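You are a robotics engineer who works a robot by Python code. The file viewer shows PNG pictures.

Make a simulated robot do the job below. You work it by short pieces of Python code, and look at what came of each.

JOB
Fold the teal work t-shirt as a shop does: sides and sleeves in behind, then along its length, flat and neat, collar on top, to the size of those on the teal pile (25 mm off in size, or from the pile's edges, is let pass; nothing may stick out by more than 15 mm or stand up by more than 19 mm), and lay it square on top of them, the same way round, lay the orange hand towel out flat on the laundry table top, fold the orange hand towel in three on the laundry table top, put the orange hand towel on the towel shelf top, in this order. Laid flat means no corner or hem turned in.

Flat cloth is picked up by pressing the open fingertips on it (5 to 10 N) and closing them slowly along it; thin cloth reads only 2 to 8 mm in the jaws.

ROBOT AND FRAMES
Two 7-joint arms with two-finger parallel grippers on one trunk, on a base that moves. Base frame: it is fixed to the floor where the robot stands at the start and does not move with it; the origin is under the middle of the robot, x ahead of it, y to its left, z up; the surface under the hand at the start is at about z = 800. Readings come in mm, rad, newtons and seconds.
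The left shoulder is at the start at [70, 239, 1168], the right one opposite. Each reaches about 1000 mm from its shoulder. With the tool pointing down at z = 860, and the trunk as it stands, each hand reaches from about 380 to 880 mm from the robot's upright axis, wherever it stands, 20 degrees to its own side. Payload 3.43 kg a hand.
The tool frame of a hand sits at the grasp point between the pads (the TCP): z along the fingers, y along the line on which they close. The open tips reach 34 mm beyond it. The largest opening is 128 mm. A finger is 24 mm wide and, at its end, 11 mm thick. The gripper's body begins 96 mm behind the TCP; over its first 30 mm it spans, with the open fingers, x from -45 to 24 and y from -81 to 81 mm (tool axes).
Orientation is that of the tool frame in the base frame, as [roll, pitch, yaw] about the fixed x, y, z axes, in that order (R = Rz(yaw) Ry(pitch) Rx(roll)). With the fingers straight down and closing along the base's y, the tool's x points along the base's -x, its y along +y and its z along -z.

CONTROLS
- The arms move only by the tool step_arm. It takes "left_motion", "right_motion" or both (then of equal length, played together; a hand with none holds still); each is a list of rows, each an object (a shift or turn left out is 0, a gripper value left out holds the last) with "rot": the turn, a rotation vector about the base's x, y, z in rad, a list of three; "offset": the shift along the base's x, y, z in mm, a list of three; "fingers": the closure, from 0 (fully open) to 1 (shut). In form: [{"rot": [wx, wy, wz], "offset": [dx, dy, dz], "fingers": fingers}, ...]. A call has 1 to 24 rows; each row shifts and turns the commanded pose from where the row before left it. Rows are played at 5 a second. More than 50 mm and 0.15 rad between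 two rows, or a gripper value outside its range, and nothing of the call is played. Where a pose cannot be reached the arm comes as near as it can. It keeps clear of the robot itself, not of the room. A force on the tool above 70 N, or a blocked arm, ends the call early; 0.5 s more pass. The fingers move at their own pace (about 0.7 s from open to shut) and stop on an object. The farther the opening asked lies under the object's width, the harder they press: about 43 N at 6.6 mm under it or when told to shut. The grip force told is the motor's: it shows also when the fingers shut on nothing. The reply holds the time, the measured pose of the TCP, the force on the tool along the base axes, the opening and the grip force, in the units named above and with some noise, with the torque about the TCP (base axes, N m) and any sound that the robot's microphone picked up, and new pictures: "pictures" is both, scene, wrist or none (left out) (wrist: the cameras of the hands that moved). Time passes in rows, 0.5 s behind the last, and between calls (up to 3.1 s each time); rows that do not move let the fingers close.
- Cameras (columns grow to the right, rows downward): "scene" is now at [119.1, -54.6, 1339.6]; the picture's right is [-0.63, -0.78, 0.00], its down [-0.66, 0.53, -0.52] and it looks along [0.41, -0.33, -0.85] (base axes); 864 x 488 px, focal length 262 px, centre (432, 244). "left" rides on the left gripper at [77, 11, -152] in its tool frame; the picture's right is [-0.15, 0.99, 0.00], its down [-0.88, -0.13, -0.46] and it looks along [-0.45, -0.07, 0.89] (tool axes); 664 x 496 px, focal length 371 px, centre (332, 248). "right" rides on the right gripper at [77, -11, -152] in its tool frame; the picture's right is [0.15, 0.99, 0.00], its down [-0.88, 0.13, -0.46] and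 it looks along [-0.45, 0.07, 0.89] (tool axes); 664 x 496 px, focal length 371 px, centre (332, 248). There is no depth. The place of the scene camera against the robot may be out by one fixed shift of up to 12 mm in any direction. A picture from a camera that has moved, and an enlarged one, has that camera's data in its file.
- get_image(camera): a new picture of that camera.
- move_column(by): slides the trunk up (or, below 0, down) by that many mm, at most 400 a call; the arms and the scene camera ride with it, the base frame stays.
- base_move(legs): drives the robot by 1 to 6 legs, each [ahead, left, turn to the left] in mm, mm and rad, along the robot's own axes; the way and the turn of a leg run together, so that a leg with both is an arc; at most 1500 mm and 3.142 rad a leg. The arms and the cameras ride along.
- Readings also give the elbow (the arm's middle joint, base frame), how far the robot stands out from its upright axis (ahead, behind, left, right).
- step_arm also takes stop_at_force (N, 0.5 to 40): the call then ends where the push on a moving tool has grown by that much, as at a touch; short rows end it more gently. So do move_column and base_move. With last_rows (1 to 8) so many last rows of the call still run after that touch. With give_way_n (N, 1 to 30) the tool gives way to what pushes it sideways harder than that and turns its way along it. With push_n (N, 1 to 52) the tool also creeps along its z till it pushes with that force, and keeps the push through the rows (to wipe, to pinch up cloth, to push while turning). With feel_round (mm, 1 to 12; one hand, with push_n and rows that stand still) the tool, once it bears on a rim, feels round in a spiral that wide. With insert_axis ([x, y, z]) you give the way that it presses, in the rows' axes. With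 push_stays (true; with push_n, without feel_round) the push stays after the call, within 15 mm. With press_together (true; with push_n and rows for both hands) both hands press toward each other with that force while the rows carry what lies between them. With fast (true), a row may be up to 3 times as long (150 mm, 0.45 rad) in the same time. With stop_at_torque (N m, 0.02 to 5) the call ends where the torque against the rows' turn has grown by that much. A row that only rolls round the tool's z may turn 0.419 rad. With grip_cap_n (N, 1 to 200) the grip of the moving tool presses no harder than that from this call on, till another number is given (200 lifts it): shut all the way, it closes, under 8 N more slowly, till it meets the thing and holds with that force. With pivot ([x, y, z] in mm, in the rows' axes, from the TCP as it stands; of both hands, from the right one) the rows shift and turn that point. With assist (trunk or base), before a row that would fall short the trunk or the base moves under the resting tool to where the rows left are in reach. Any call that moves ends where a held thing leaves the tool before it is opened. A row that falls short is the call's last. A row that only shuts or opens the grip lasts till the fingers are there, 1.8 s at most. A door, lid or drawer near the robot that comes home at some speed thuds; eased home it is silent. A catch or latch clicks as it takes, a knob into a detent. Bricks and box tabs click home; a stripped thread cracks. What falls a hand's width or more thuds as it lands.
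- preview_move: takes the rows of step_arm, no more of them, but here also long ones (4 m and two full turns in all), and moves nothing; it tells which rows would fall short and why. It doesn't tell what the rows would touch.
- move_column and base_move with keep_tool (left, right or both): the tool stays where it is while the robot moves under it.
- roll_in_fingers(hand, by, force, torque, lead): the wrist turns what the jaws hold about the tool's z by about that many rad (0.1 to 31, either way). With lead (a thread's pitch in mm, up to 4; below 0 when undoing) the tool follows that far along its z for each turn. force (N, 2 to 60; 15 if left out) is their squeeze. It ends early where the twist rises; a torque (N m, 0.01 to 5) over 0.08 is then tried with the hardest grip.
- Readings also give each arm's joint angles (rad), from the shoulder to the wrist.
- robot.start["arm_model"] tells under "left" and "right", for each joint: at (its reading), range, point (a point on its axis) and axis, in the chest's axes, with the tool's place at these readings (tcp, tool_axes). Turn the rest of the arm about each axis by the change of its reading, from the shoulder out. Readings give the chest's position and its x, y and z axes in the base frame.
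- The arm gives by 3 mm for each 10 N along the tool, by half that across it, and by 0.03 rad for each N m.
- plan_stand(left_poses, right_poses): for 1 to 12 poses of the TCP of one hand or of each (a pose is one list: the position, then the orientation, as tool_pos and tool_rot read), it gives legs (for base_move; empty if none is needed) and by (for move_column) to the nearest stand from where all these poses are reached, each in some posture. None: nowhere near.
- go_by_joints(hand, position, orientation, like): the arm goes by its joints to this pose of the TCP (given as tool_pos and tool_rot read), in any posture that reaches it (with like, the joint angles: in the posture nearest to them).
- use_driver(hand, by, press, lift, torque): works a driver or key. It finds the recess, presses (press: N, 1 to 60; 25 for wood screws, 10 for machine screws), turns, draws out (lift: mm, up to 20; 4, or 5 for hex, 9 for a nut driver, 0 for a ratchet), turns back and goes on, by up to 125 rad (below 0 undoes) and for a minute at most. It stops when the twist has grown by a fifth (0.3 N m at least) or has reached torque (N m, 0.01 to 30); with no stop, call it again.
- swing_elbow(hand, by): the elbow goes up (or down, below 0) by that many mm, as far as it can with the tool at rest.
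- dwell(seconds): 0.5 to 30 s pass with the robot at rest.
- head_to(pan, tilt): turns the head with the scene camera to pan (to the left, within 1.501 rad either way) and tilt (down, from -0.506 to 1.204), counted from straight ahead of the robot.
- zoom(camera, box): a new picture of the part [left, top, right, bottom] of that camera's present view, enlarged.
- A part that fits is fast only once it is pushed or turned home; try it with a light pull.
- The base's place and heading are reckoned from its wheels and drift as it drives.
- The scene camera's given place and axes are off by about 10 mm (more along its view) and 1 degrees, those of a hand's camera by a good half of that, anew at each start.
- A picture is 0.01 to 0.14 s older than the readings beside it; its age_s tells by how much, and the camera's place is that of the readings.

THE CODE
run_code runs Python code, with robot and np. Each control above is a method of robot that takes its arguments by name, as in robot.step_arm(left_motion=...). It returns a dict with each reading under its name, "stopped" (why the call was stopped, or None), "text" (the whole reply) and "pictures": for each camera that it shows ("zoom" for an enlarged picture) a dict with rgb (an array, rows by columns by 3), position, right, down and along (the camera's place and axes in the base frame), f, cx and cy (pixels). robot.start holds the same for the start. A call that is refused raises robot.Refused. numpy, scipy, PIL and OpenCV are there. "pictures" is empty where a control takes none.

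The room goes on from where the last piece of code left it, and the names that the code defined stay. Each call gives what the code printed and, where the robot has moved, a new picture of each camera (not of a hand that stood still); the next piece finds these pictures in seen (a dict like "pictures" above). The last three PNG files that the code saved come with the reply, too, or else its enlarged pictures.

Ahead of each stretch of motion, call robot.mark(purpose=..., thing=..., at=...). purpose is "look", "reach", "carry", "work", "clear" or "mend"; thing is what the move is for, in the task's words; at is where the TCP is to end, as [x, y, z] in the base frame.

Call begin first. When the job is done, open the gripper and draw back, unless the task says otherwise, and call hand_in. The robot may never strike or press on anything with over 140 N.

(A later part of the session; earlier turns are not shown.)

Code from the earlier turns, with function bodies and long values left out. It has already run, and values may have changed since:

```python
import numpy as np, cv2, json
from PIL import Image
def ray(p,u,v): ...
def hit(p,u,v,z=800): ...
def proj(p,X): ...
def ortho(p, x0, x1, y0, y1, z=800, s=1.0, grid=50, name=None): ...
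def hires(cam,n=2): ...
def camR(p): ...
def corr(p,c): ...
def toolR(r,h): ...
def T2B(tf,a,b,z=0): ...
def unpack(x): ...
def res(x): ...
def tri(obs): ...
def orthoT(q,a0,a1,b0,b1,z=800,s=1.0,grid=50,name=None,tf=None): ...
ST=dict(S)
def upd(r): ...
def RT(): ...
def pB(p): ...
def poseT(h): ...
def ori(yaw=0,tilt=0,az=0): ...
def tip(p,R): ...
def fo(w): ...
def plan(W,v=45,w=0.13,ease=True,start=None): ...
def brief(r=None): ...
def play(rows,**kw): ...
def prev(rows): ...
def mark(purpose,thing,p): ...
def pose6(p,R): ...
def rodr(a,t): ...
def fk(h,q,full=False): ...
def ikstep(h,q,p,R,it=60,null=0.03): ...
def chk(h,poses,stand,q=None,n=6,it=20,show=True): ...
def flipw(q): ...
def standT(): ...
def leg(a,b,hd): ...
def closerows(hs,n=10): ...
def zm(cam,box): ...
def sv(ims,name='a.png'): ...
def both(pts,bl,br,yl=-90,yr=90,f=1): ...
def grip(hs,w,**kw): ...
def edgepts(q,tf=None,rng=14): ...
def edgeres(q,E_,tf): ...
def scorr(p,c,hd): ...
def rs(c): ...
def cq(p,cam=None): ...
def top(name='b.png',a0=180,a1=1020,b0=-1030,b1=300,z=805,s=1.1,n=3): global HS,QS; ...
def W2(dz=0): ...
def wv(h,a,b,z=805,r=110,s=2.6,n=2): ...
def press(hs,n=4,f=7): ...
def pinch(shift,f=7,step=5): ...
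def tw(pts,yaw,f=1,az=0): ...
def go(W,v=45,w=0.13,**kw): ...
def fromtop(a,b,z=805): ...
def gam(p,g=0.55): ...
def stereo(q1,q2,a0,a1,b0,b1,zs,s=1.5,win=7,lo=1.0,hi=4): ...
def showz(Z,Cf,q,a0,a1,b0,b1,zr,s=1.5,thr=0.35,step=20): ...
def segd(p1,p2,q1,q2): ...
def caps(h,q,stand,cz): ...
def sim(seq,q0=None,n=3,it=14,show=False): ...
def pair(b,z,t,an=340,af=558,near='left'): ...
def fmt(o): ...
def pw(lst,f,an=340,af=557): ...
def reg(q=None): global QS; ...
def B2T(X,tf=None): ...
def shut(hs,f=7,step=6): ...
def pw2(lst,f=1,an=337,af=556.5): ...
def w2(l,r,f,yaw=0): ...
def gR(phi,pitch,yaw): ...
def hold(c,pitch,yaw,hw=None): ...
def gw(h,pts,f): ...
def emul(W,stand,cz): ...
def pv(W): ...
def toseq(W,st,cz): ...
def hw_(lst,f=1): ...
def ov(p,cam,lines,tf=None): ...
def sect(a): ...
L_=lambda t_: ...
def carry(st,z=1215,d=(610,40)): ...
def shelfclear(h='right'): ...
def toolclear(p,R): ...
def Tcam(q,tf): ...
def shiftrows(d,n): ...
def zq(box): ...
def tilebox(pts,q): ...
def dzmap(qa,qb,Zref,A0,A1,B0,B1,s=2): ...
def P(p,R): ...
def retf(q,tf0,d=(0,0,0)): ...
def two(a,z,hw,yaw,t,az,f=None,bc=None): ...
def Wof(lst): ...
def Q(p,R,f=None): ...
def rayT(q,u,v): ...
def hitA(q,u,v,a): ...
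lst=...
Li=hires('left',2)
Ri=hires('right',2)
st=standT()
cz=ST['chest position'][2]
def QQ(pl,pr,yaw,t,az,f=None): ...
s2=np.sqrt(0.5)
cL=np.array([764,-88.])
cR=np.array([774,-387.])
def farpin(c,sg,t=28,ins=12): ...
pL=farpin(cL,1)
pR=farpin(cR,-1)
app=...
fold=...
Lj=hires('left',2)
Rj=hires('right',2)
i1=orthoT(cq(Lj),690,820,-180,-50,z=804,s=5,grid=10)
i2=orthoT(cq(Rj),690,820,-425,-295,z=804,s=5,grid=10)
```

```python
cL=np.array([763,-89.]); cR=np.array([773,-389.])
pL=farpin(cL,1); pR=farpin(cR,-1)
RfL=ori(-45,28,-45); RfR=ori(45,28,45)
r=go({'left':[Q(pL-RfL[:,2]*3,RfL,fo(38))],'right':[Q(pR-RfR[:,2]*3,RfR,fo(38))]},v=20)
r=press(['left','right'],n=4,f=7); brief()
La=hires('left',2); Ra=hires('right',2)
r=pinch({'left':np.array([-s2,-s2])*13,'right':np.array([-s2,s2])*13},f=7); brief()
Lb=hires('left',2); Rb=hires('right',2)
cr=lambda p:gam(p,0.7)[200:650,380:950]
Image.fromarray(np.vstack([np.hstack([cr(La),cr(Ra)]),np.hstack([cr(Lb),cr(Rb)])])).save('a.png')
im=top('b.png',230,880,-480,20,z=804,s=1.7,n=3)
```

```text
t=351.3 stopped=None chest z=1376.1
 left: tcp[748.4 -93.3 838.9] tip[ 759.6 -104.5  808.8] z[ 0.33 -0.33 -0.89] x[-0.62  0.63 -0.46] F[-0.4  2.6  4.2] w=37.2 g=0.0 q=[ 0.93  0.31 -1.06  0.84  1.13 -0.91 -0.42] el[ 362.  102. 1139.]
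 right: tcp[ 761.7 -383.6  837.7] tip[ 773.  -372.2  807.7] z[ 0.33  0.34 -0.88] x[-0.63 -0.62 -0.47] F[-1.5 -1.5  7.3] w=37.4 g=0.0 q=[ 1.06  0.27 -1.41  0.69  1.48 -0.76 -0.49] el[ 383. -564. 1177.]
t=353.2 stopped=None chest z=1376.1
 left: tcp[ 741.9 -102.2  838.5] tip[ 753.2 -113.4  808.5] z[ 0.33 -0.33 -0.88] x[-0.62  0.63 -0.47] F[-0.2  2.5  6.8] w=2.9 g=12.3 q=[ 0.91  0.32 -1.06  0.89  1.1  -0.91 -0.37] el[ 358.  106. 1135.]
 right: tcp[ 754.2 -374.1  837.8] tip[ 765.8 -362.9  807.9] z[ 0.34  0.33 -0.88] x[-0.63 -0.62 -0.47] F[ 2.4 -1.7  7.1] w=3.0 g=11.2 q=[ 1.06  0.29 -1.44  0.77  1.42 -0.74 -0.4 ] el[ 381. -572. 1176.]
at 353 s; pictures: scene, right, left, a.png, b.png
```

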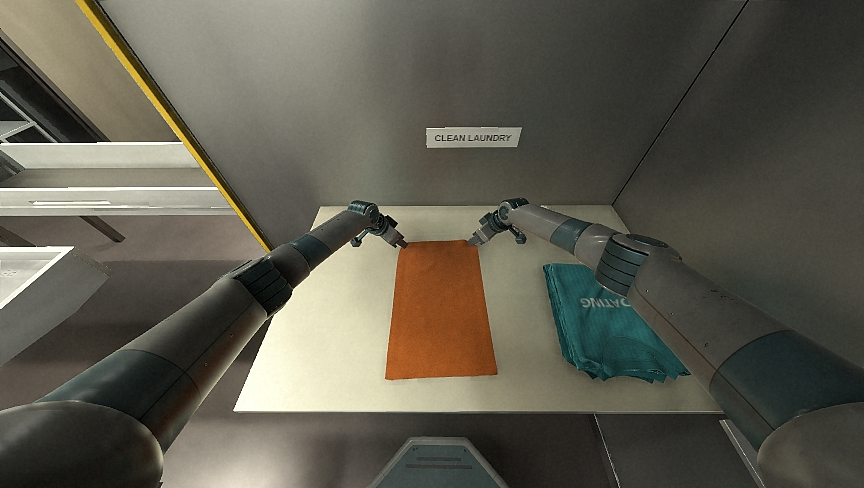

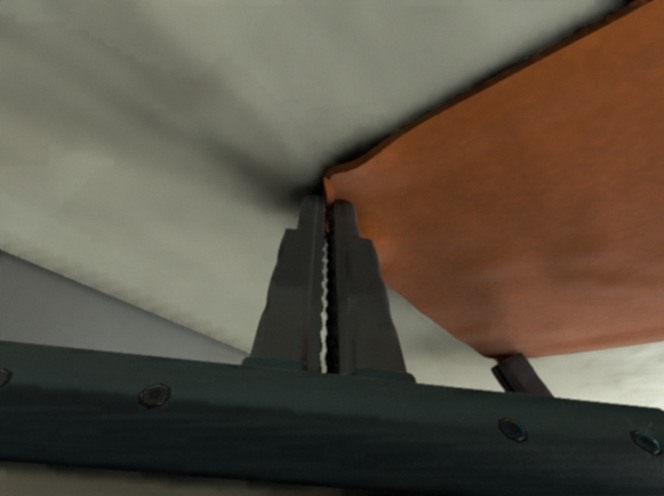

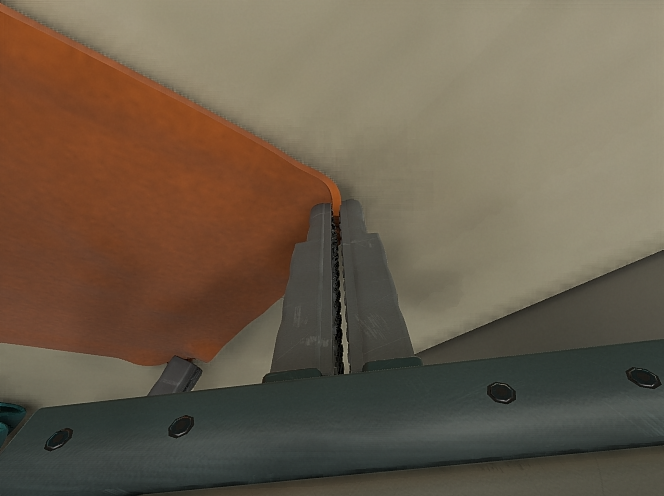

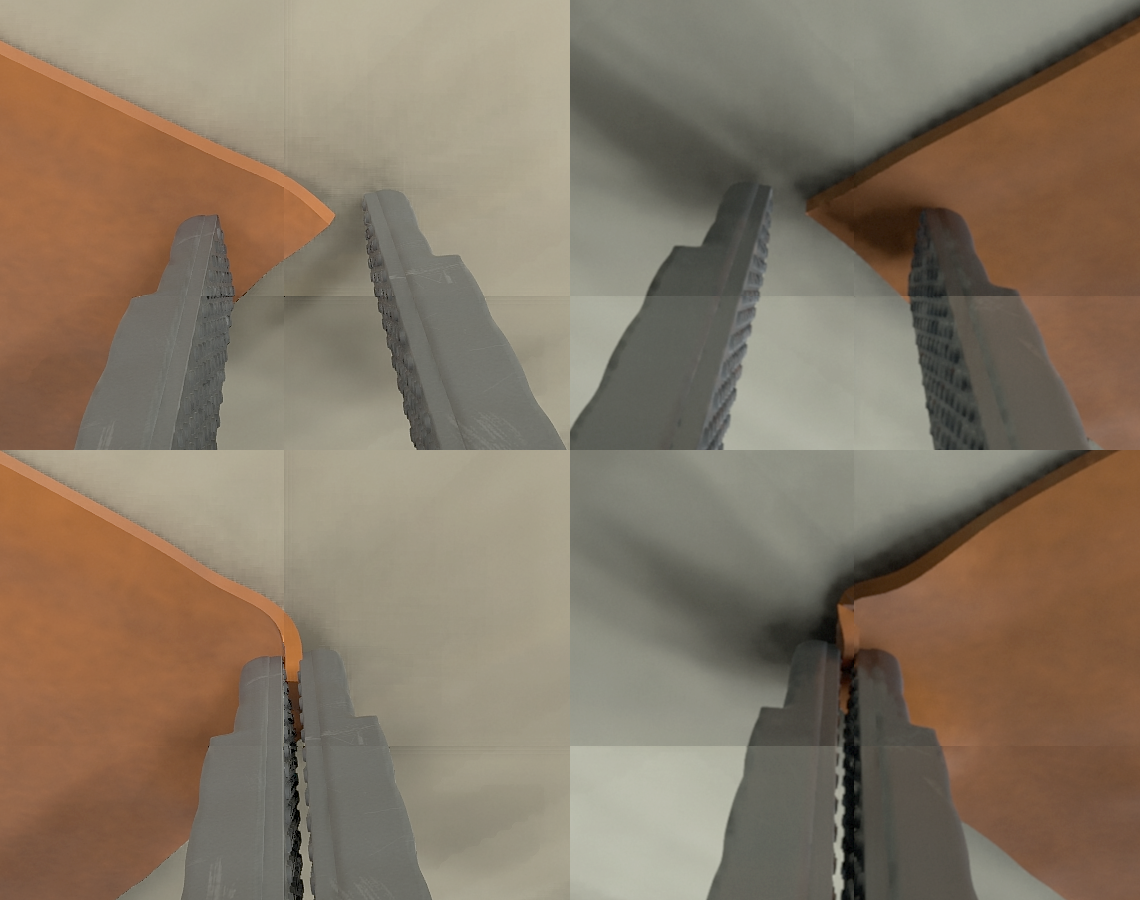

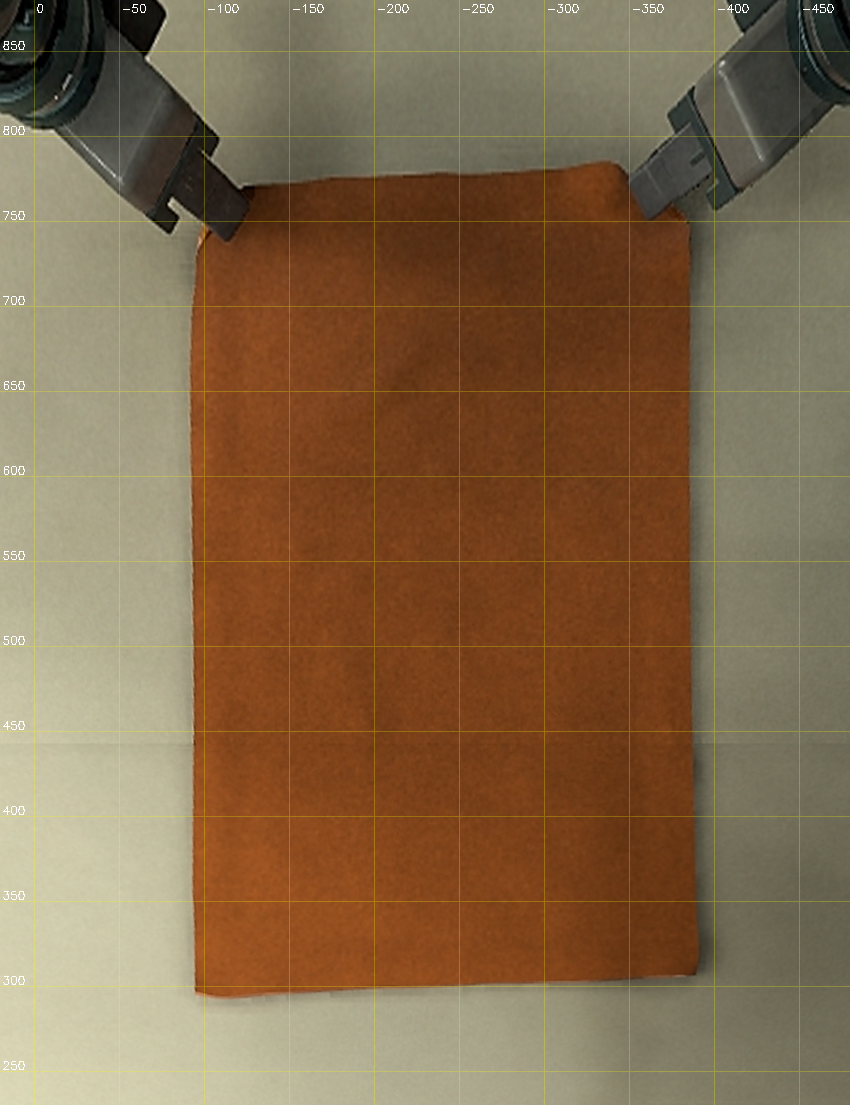

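```python
fold=[QQ((744,-113,845),(757,-363,845),-52,28,50),QQ((702,-113,897),(715,-364,897),-68,30,60),QQ((622,-114,918),(635,-364,918),-88,33,72),QQ((538,-114,882),(550,-365,882),-108,35,80),QQ((496,-114,826),(508,-365,826),-118,35,82)]
mark('work','orange hand towel',fold[-1]['right'][0])
r=go(Wof(fold),v=22,w=0.1); brief(); shelfclear()
im=top('b.png',230,720,-480,20,z=808,s=2.2,n=3)
Lk=hires('left',2); Rk=hires('right',2); sv([gam(Lk,0.7)[:760,164:1164],gam(Rk,0.7)[:760,164:1164]],'a.png')
```

```text
t=357.8 stopped=None chest z=1375.3
 left: tcp[491.7 -94.7 850.8] tip[ 494.4 -113.9  822.9] z[ 0.08 -0.57 -0.82] x[ 0.49  0.74 -0.46] F[-0.4  0.9  1.7] w=2.6 g=10.1 q=[ 0.66  0.75 -1.14  1.7   1.31 -0.92 -1.36] el[ 235.  271. 1121.]
 right: tcp[ 503.2 -383.9  849.5] tip[ 505.6 -364.8  821.4] z[ 0.07  0.56 -0.83] x[ 0.49 -0.74 -0.46] F[ 0.1  0.1 -0.9] w=2.8 g=10.6 q=[ 0.9   0.76 -1.47  1.64  1.46 -0.75 -1.36] el[ 271. -750. 1170.]
clear of (shelf, wall): [(145, 181), (154, 191), (330, 433), (340, 498), (370, 433), (414, 541)]
at 358 s; pictures: scene, right, left, b.png, a.png
```

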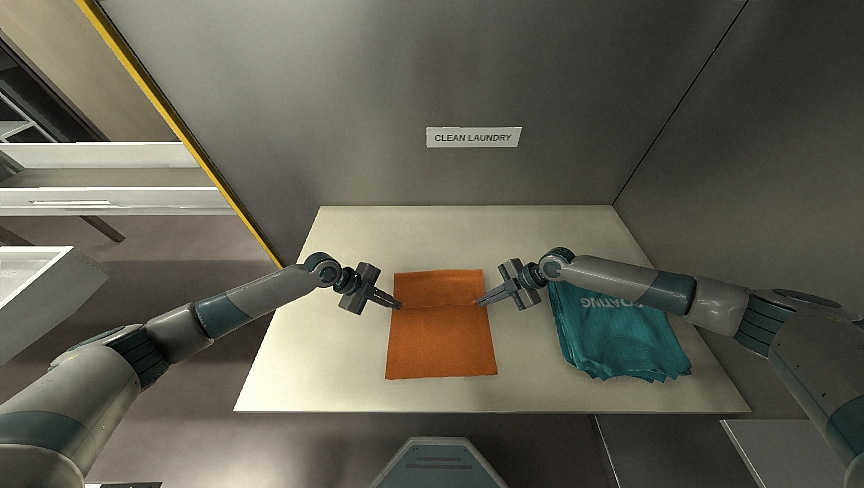

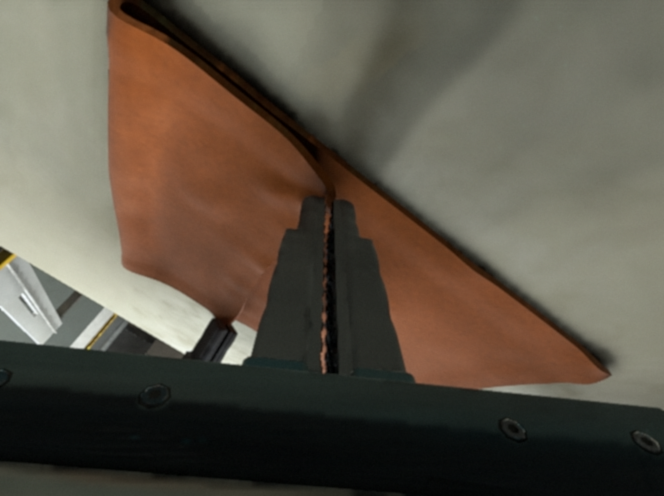

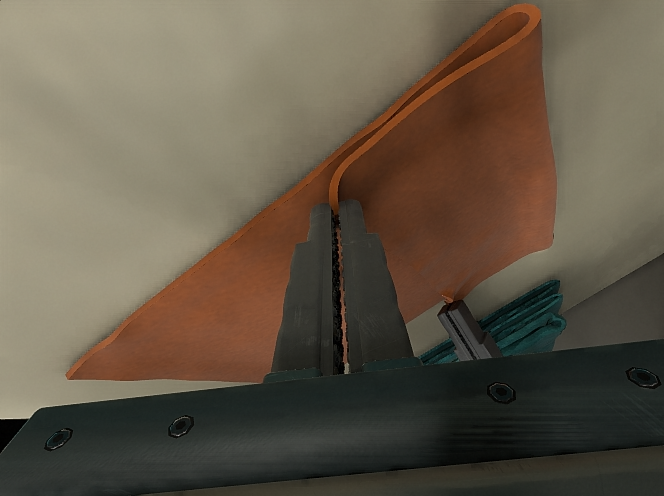

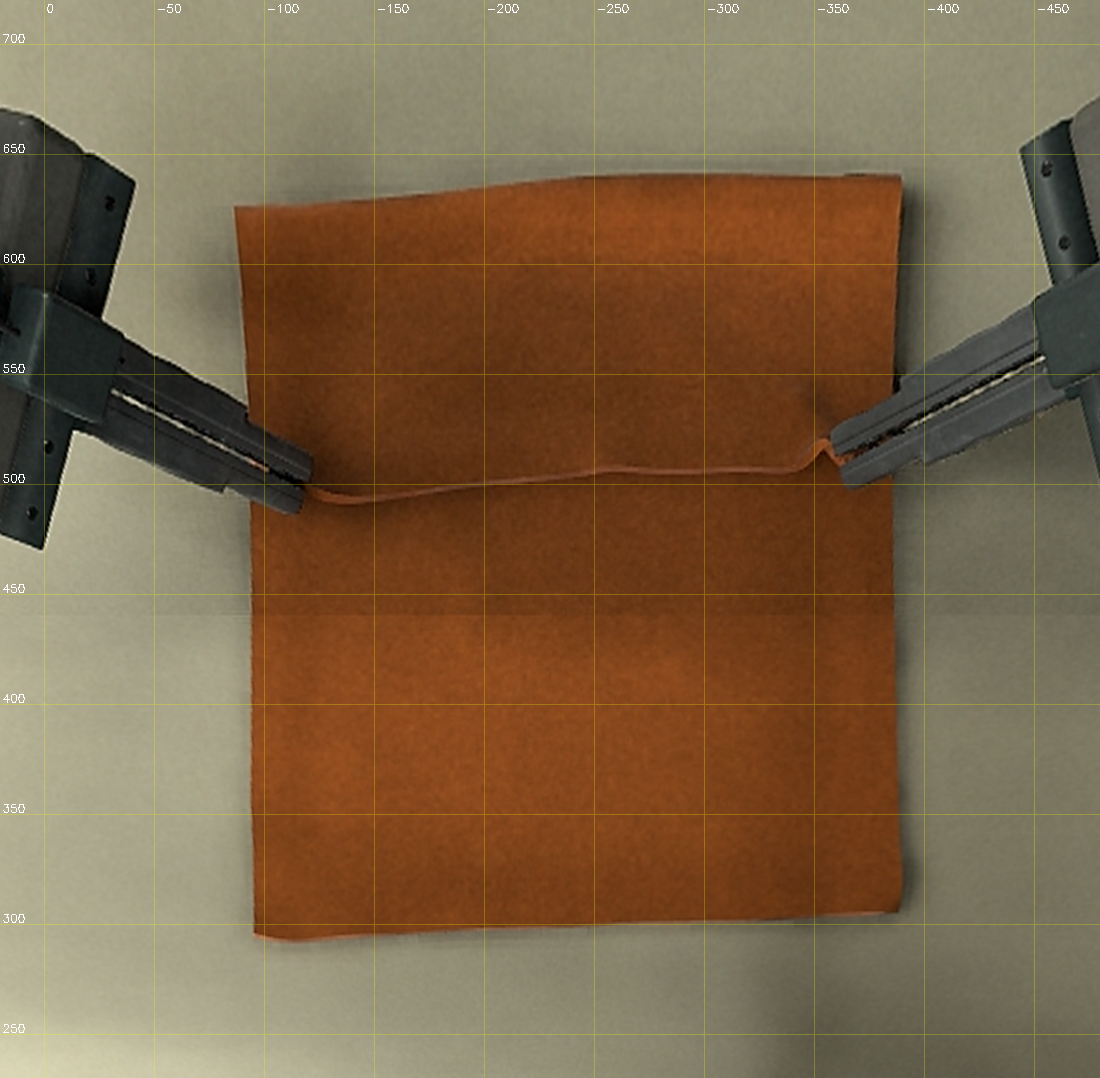

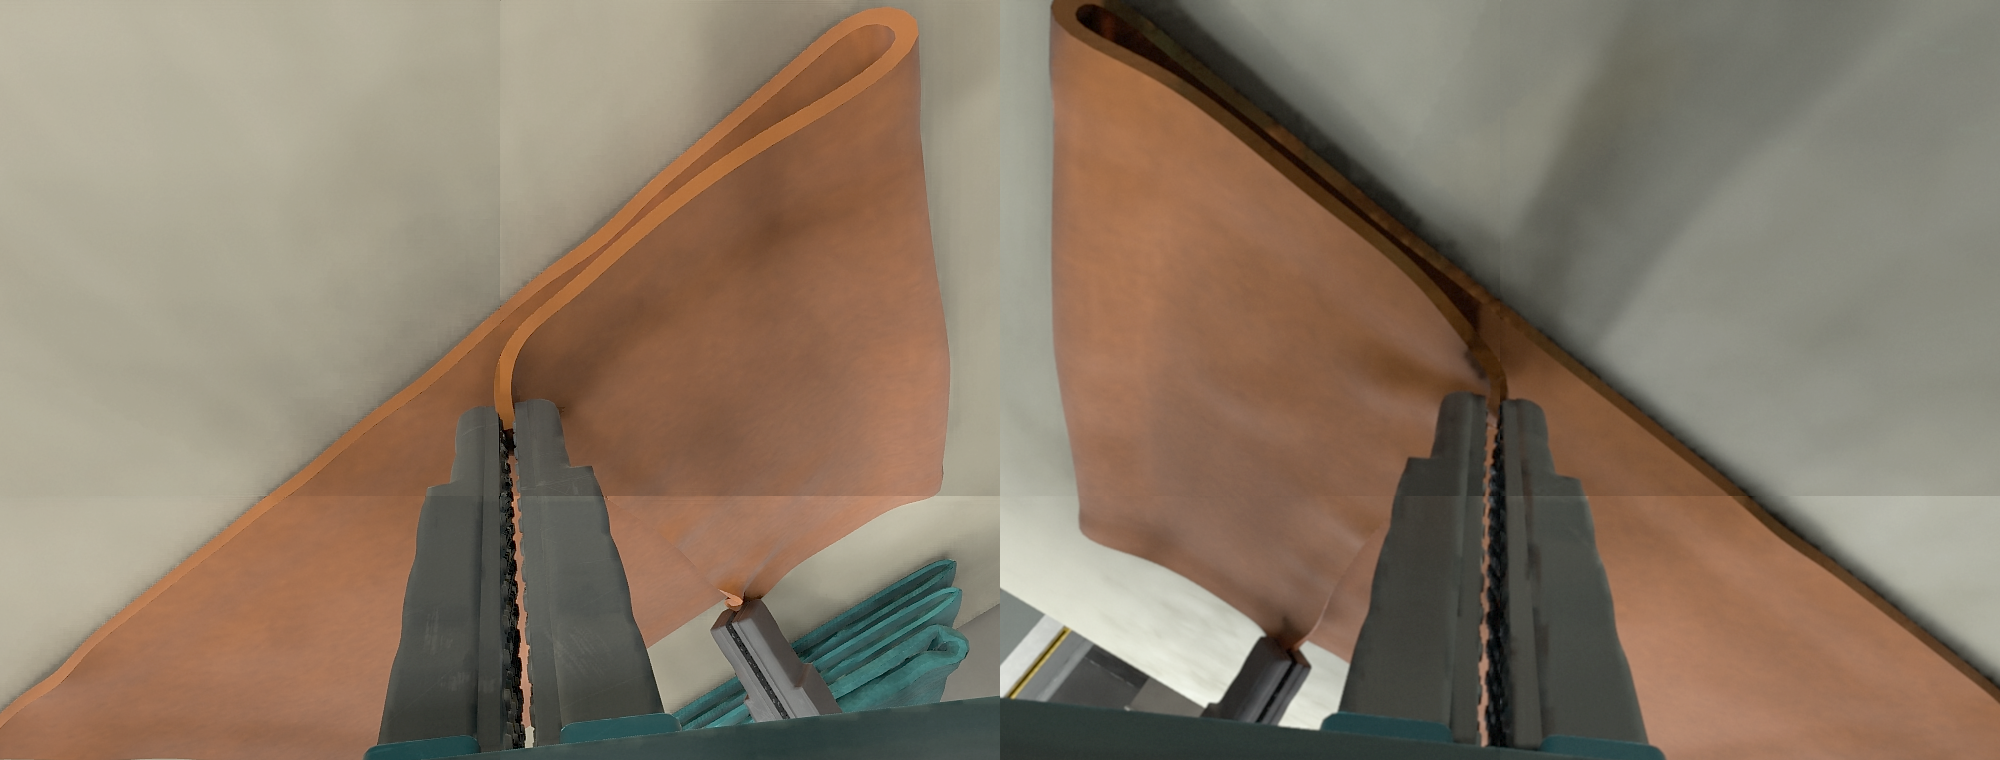

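```python
r=go(Wof([QQ((483,-112,818),(495,-369,818),-120,35,82)]),v=7)
mark('clear','orange hand towel',tip((455,-395,880),ori(95,25,80)))
r=go(Wof([QQ((478,-108,821),(490,-373,821),-120,35,82,fo(16))]),v=6)
lst=[QQ((472,-99,835),(484,-382,835),-120,34,82,fo(28)),QQ((455,-88,880),(467,-393,880),-100,26,80,fo(38))]
r=go(Wof(lst),v=18); brief(); shelfclear()
im=top('b.png',230,720,-480,20,z=808,s=2.2,n=3)
Lk=hires('left',2); Rk=hires('right',2); sv([gam(Lk,0.7)[:760,164:1164],gam(Rk,0.7)[:760,164:1164]],'a.png')
```

```text
t=362.3 stopped=None chest z=1375.6
 left: tcp[452.7 -73.4 911. ] tip[455.4 -88.1 880.4] z[ 0.08 -0.43 -0.9 ] x[ 0.19  0.89 -0.41] F[-0.8  0.9  0.6] w=37.6 g=0.1 q=[ 0.69  0.84 -1.11  1.97  1.15 -1.14 -0.78] el[ 228.  299. 1147.]
 right: tcp[ 464.  -408.2  909.9] tip[ 466.8 -393.5  879.4] z[ 0.08  0.43 -0.9 ] x[ 0.2  -0.89 -0.41] F[ 0.6  0.  -1.9] w=37.7 g=0.1 q=[ 0.96  0.86 -1.46  1.92  1.24 -0.94 -0.74] el[ 259. -784. 1206.]
clear of (shelf, wall): [(174, 147), (183, 157), (324, 437), (315, 501), (309, 416), (375, 527)]
at 362 s; pictures: scene, right, left, b.png, a.png
```

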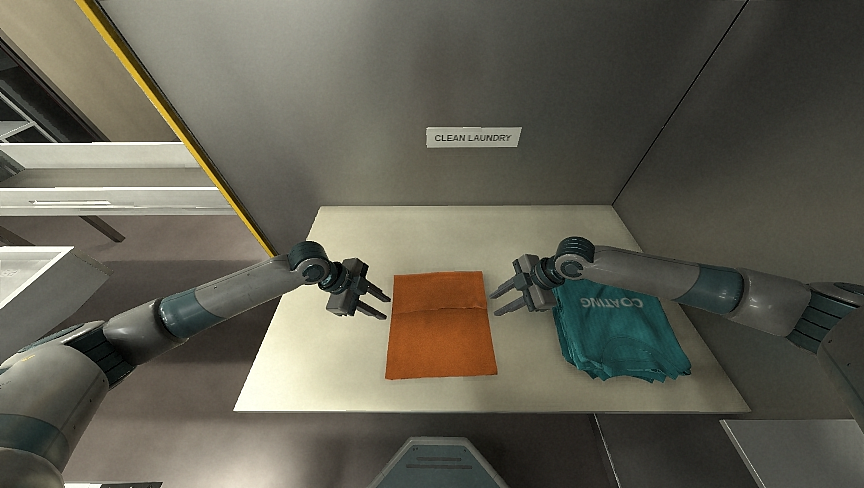

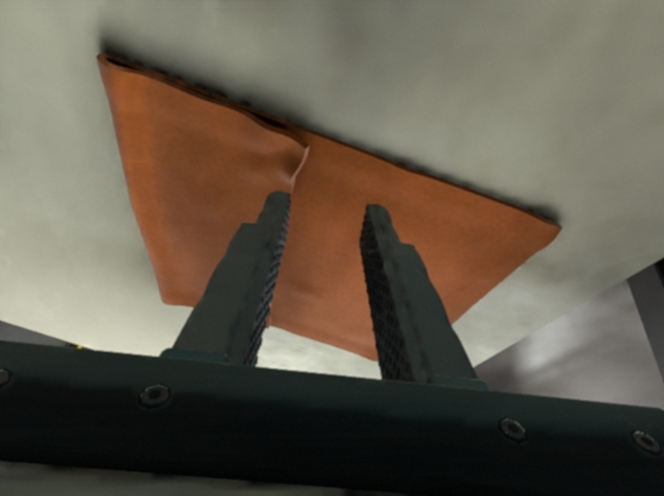

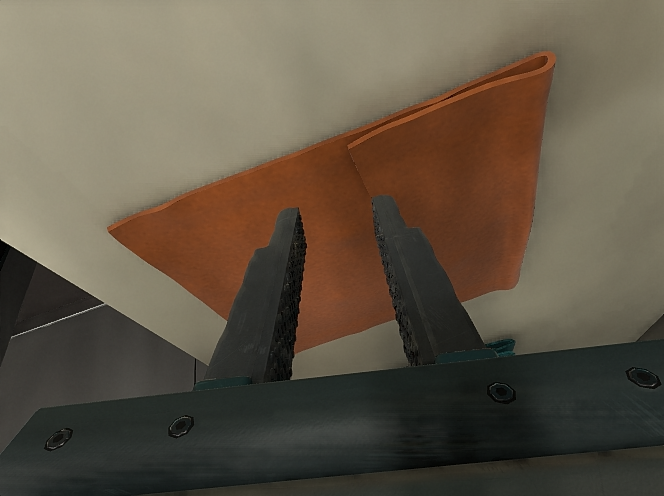

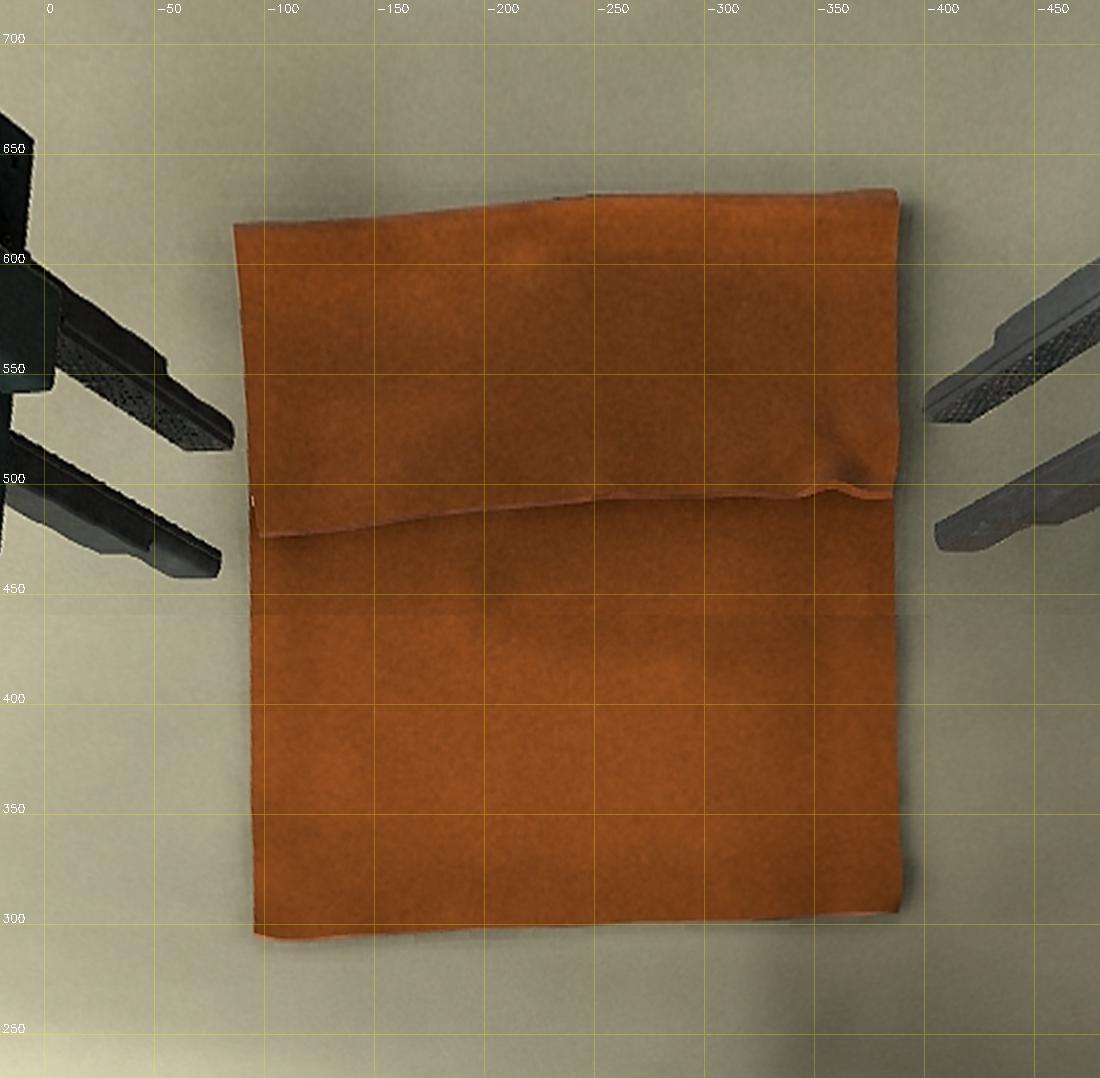

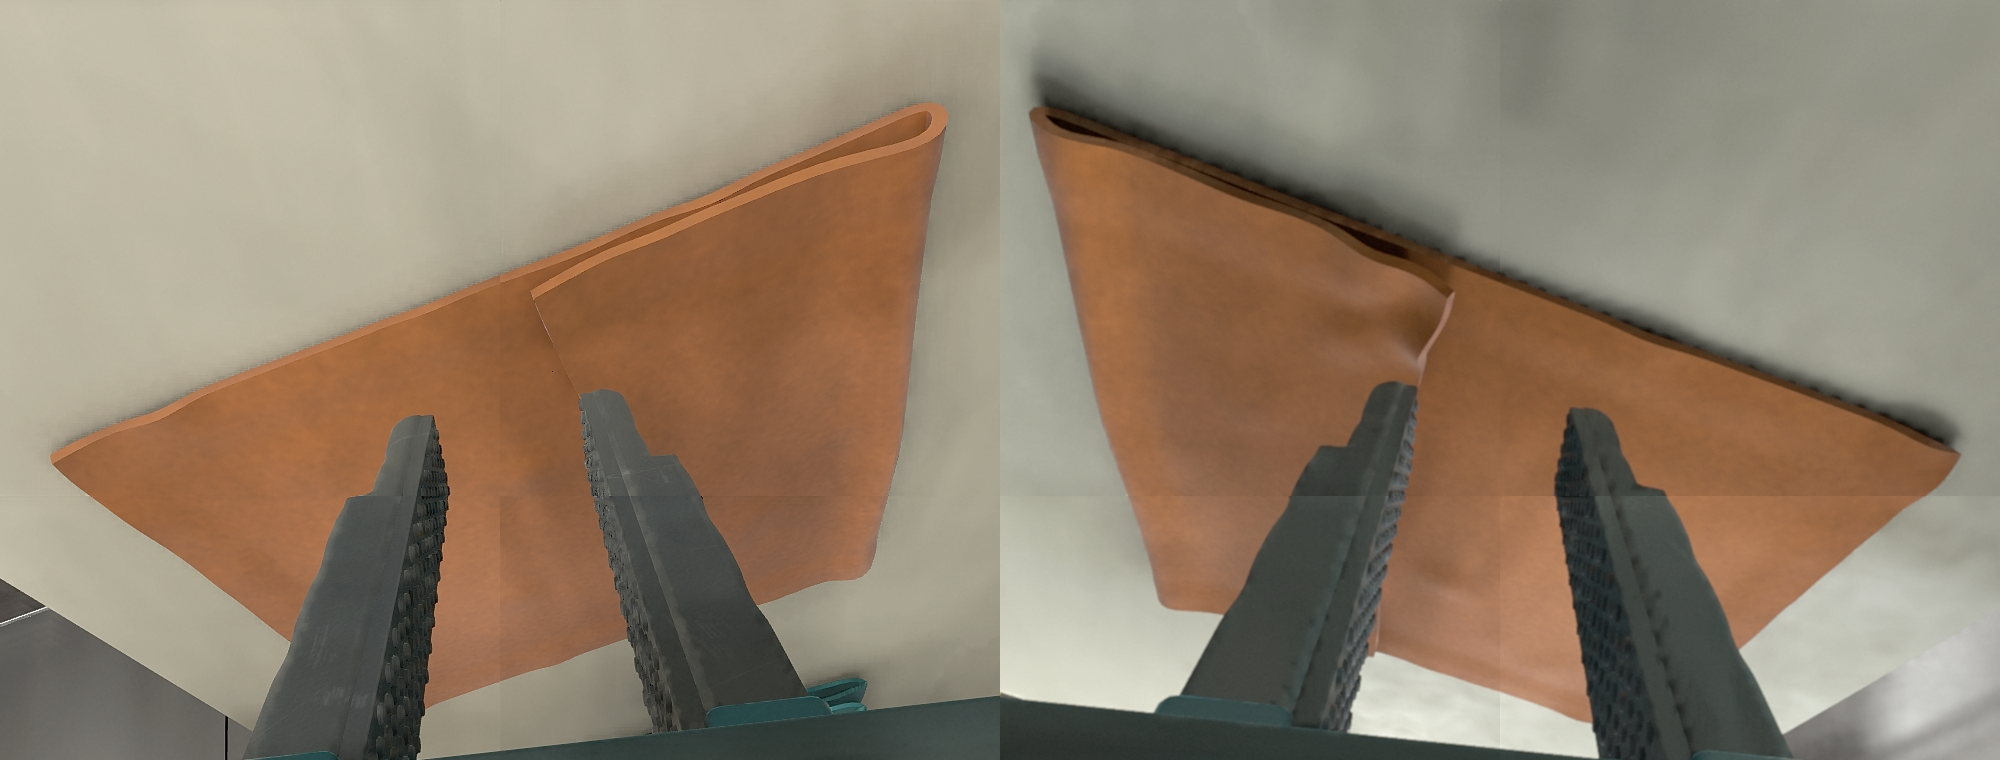

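```python
nL=np.array([294+9,-95-16,803.]); nR=np.array([305+9,-389+16,803.])
app=[QQ((365,-98,872),(376,-385,872),-92,12,88,fo(34)),QQ(nL+[4,2,30],nR+[4,-2,30],-88,4,90,fo(34)),QQ(nL+[0,0,4],nR+[0,0,4],-88,3,90,fo(34))]
for w_ in app[1:]:
    p,R_,f=w_['right']; t_=p+34*R_[:,2]; R_=ori(92,3,92); w_['right']=Q(t_,R_,f)
f2=[QQ((330,-111,850),(341,-373,850),-88,3,90),QQ((385,-111,908),(396,-373,908),-88,3,110),QQ((465,-110,930),(477,-372,930),-88,6,150),QQ((545,-109,895),(558,-371,895),-88,12,170),QQ((590,-108,830),(603,-370,830),-88,18,175)]
o,q=sim(toseq(Wof(app+f2),standT(),ST['chest position'][2]),show=True)
mark('reach','orange hand towel',app[-1]['right'][0])
r=go(Wof(app[:2]),v=32); brief(); shelfclear()
Lj=hires('left',2); Rj=hires('right',2)
i1=orthoT(cq(Lj),250,380,-170,-40,z=804,s=5,grid=10); i2=orthoT(cq(Rj),250,380,-440,-310,z=804,s=5,grid=10)
sv([gam({'rgb':i1},0.7),gam({'rgb':i2},0.7)],'a.png')
```

```text
[ -57.18 -236.36   -0.01] 1375.6 (0, np.float64(0.35), 'l4', 253) elbows [ 264.  281. 1159.] [ 266. -758. 1181.] [ 0.8  0.8 -1.4  2.2  1.  -1.4 -0.3] [ 0.9  0.8 -1.5  2.1  1.  -1.3 -0.3]
[ -57.18 -236.36   -0.01] 1375.6 (0, np.float64(0.3), 'l4', 192) elbows [ 283.  245. 1141.] [ 280. -721. 1152.] [ 0.8  0.7 -1.6  2.2  0.8 -1.5  0. ] [ 0.9  0.7 -1.6  2.2  0.9 -1.4 -0.1]
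[ -57.18 -236.36   -0.01] 1375.6 (0, np.float64(0.36), 'l4', 186) elbows [ 279.  237. 1127.] [ 269. -717. 1135.] [ 0.8  0.7 -1.6  2.2  0.8 -1.4  0. ] [ 0.8  0.7 -1.6  2.1  0.8 -1.4 -0.1]
[ -57.18 -236.36   -0.01] 1375.6 (0, np.float64(0.33), 'l4', 182) elbows [ 309.  238. 1165.] [ 296. -719. 1169.] [ 0.9  0.7 -1.6  2.2  0.9 -1.4  0. ] [ 0.9  0.7 -1.6  2.2  0.9 -1.4 -0. ]
[ -57.18 -236.36   -0.01] 1375.6 (0, np.float64(0.38), 'l4', 181) elbows [ 347.  234. 1227.] [ 335. -714. 1230.] [ 1.2  0.7 -1.7  2.1  1.1 -1.4 -0. ] [ 1.2  0.7 -1.6  2.1  1.1 -1.4 -0.1]
[ -57.18 -236.36   -0.01] 1375.6 (0, np.float64(0.61), 'l6', 182) elbows [ 372.  215. 1259.] [ 364. -689. 1261.] [ 1.3  0.6 -1.6  1.9  1.4 -1.4 -0.3] [ 1.3  0.6 -1.6  1.8  1.4 -1.4 -0.3]
[ -57.18 -236.36   -0.01] 1375.6 (0, np.float64(0.57), 'r6', 177) elbows [ 395.  156. 1243.] [ 391. -621. 1244.] [ 1.2  0.4 -1.6  1.4  1.5 -1.4 -0.6] [ 1.2  0.4 -1.6  1.3  1.5 -1.4 -0.6]
[ -57.18 -236.36   -0.01] 1375.6 (0, np.float64(0.5), 'r6', 173) elbows [ 403.   68. 1201.] [ 400. -516. 1202.] [ 1.1  0.2 -1.5  0.8  1.5 -1.5 -0.9] [ 1.1  0.2 -1.5  0.7  1.5 -1.5 -1. ]
t=364.2 stopped=None chest z=1375.4
 left: tcp[ 306.6 -106.4  867. ] tip[ 306.6 -108.8  833.1] z[-0.   -0.07 -1.  ] x[-0.03  1.   -0.07] F[ 0.2 -0.6  0.3] w=34.6 g=0.1 q=[ 0.6   0.66 -1.31  2.23  0.76 -1.63 -0.12] el[ 228.  239. 1086.]
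 right: tcp[ 317.7 -376.5  867.3] tip[ 317.6 -374.8  833.3] z[-0.    0.05 -1.  ] x[ 0.03 -1.   -0.05] F[ 1.3  0.5 -1.4] w=34.6 g=0.1 q=[ 0.89  0.68 -1.64  2.19  0.85 -1.44 -0.05] el[ 285. -722. 1152.]
clear of (shelf, wall): [(134, 209), (144, 219), (330, 559), (332, 583), (276, 500), (359, 594)]
at 364 s; pictures: scene, right, left, a.png
```

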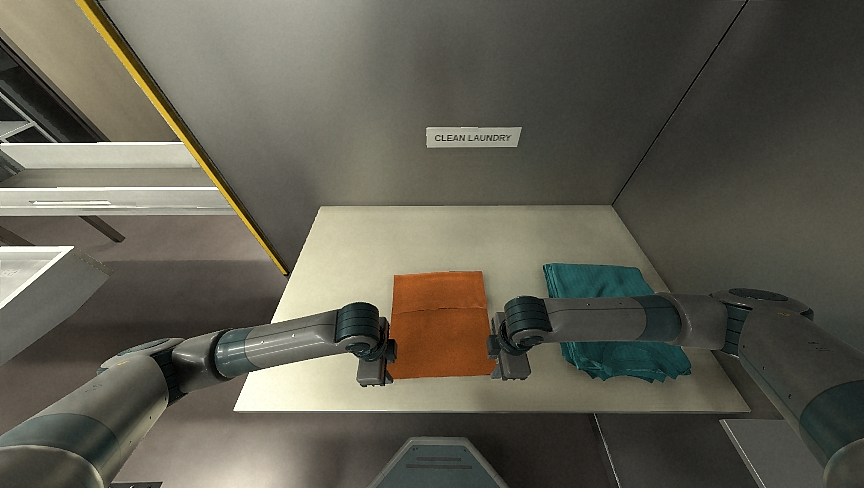

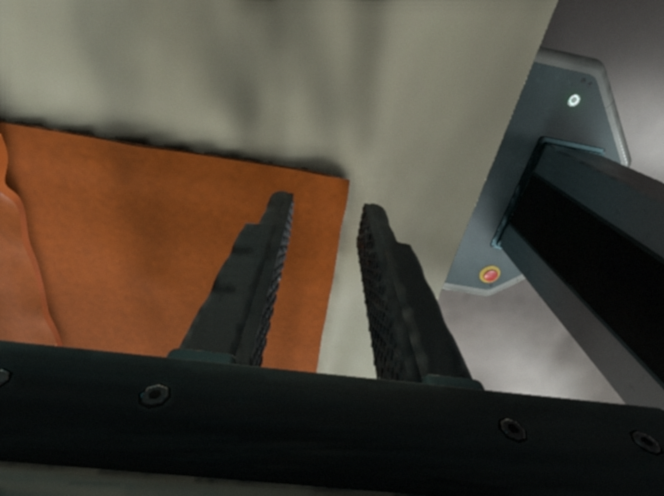

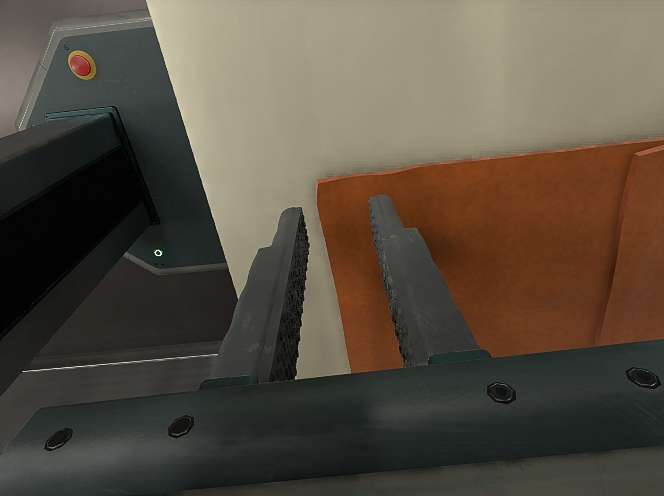

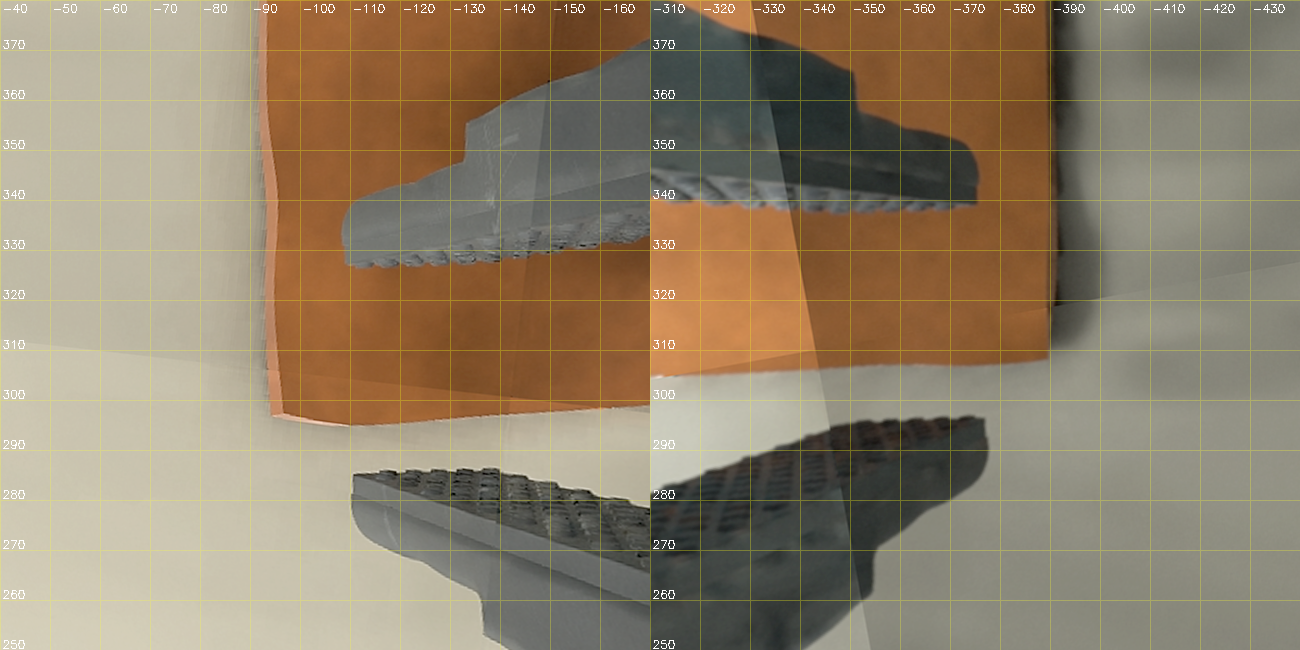

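```python
RnL=ori(-88,3,-88); RnR=ori(92,3,92)
r=go({'left':[Q((305,-110,807),RnL,fo(34))],'right':[Q((317,-374,807),RnR,fo(34))]},v=14)
r=press(['left','right'],n=3,f=7)
La=hires('left',2); Ra=hires('right',2)
r=pinch({'left':np.array([12.5,0.4]),'right':np.array([12.5,0.4])},f=7); brief()
Lb=hires('left',2); Rb=hires('right',2)
Image.fromarray(np.vstack([np.hstack([cr(La),cr(Ra)]),np.hstack([cr(Lb),cr(Rb)])])).save('a.png')
im=top('b.png',230,720,-480,20,z=808,s=2.2,n=3)
```

```text
t=368.4 stopped=None chest z=1375.4
 left: tcp[ 316.1 -108.7  837.6] tip[ 316.1 -110.6  803.7] z[ 0.   -0.06 -1.  ] x[-0.04  1.   -0.06] F[-1.9 -0.1  6.2] w=3.9 g=17.1 q=[ 0.58  0.64 -1.32  2.14  0.73 -1.58 -0.16] el[ 226.  231. 1078.]
 right: tcp[ 328.3 -374.7  837.4] tip[ 328.3 -372.9  803.4] z[-0.    0.05 -1.  ] x[ 0.03 -1.   -0.05] F[-1.  -0.6  6.8] w=3.4 g=42.6 q=[ 0.86  0.66 -1.65  2.1   0.83 -1.39 -0.1 ] el[ 281. -715. 1140.]
at 368 s; pictures: scene, right, left, a.png, b.png
```

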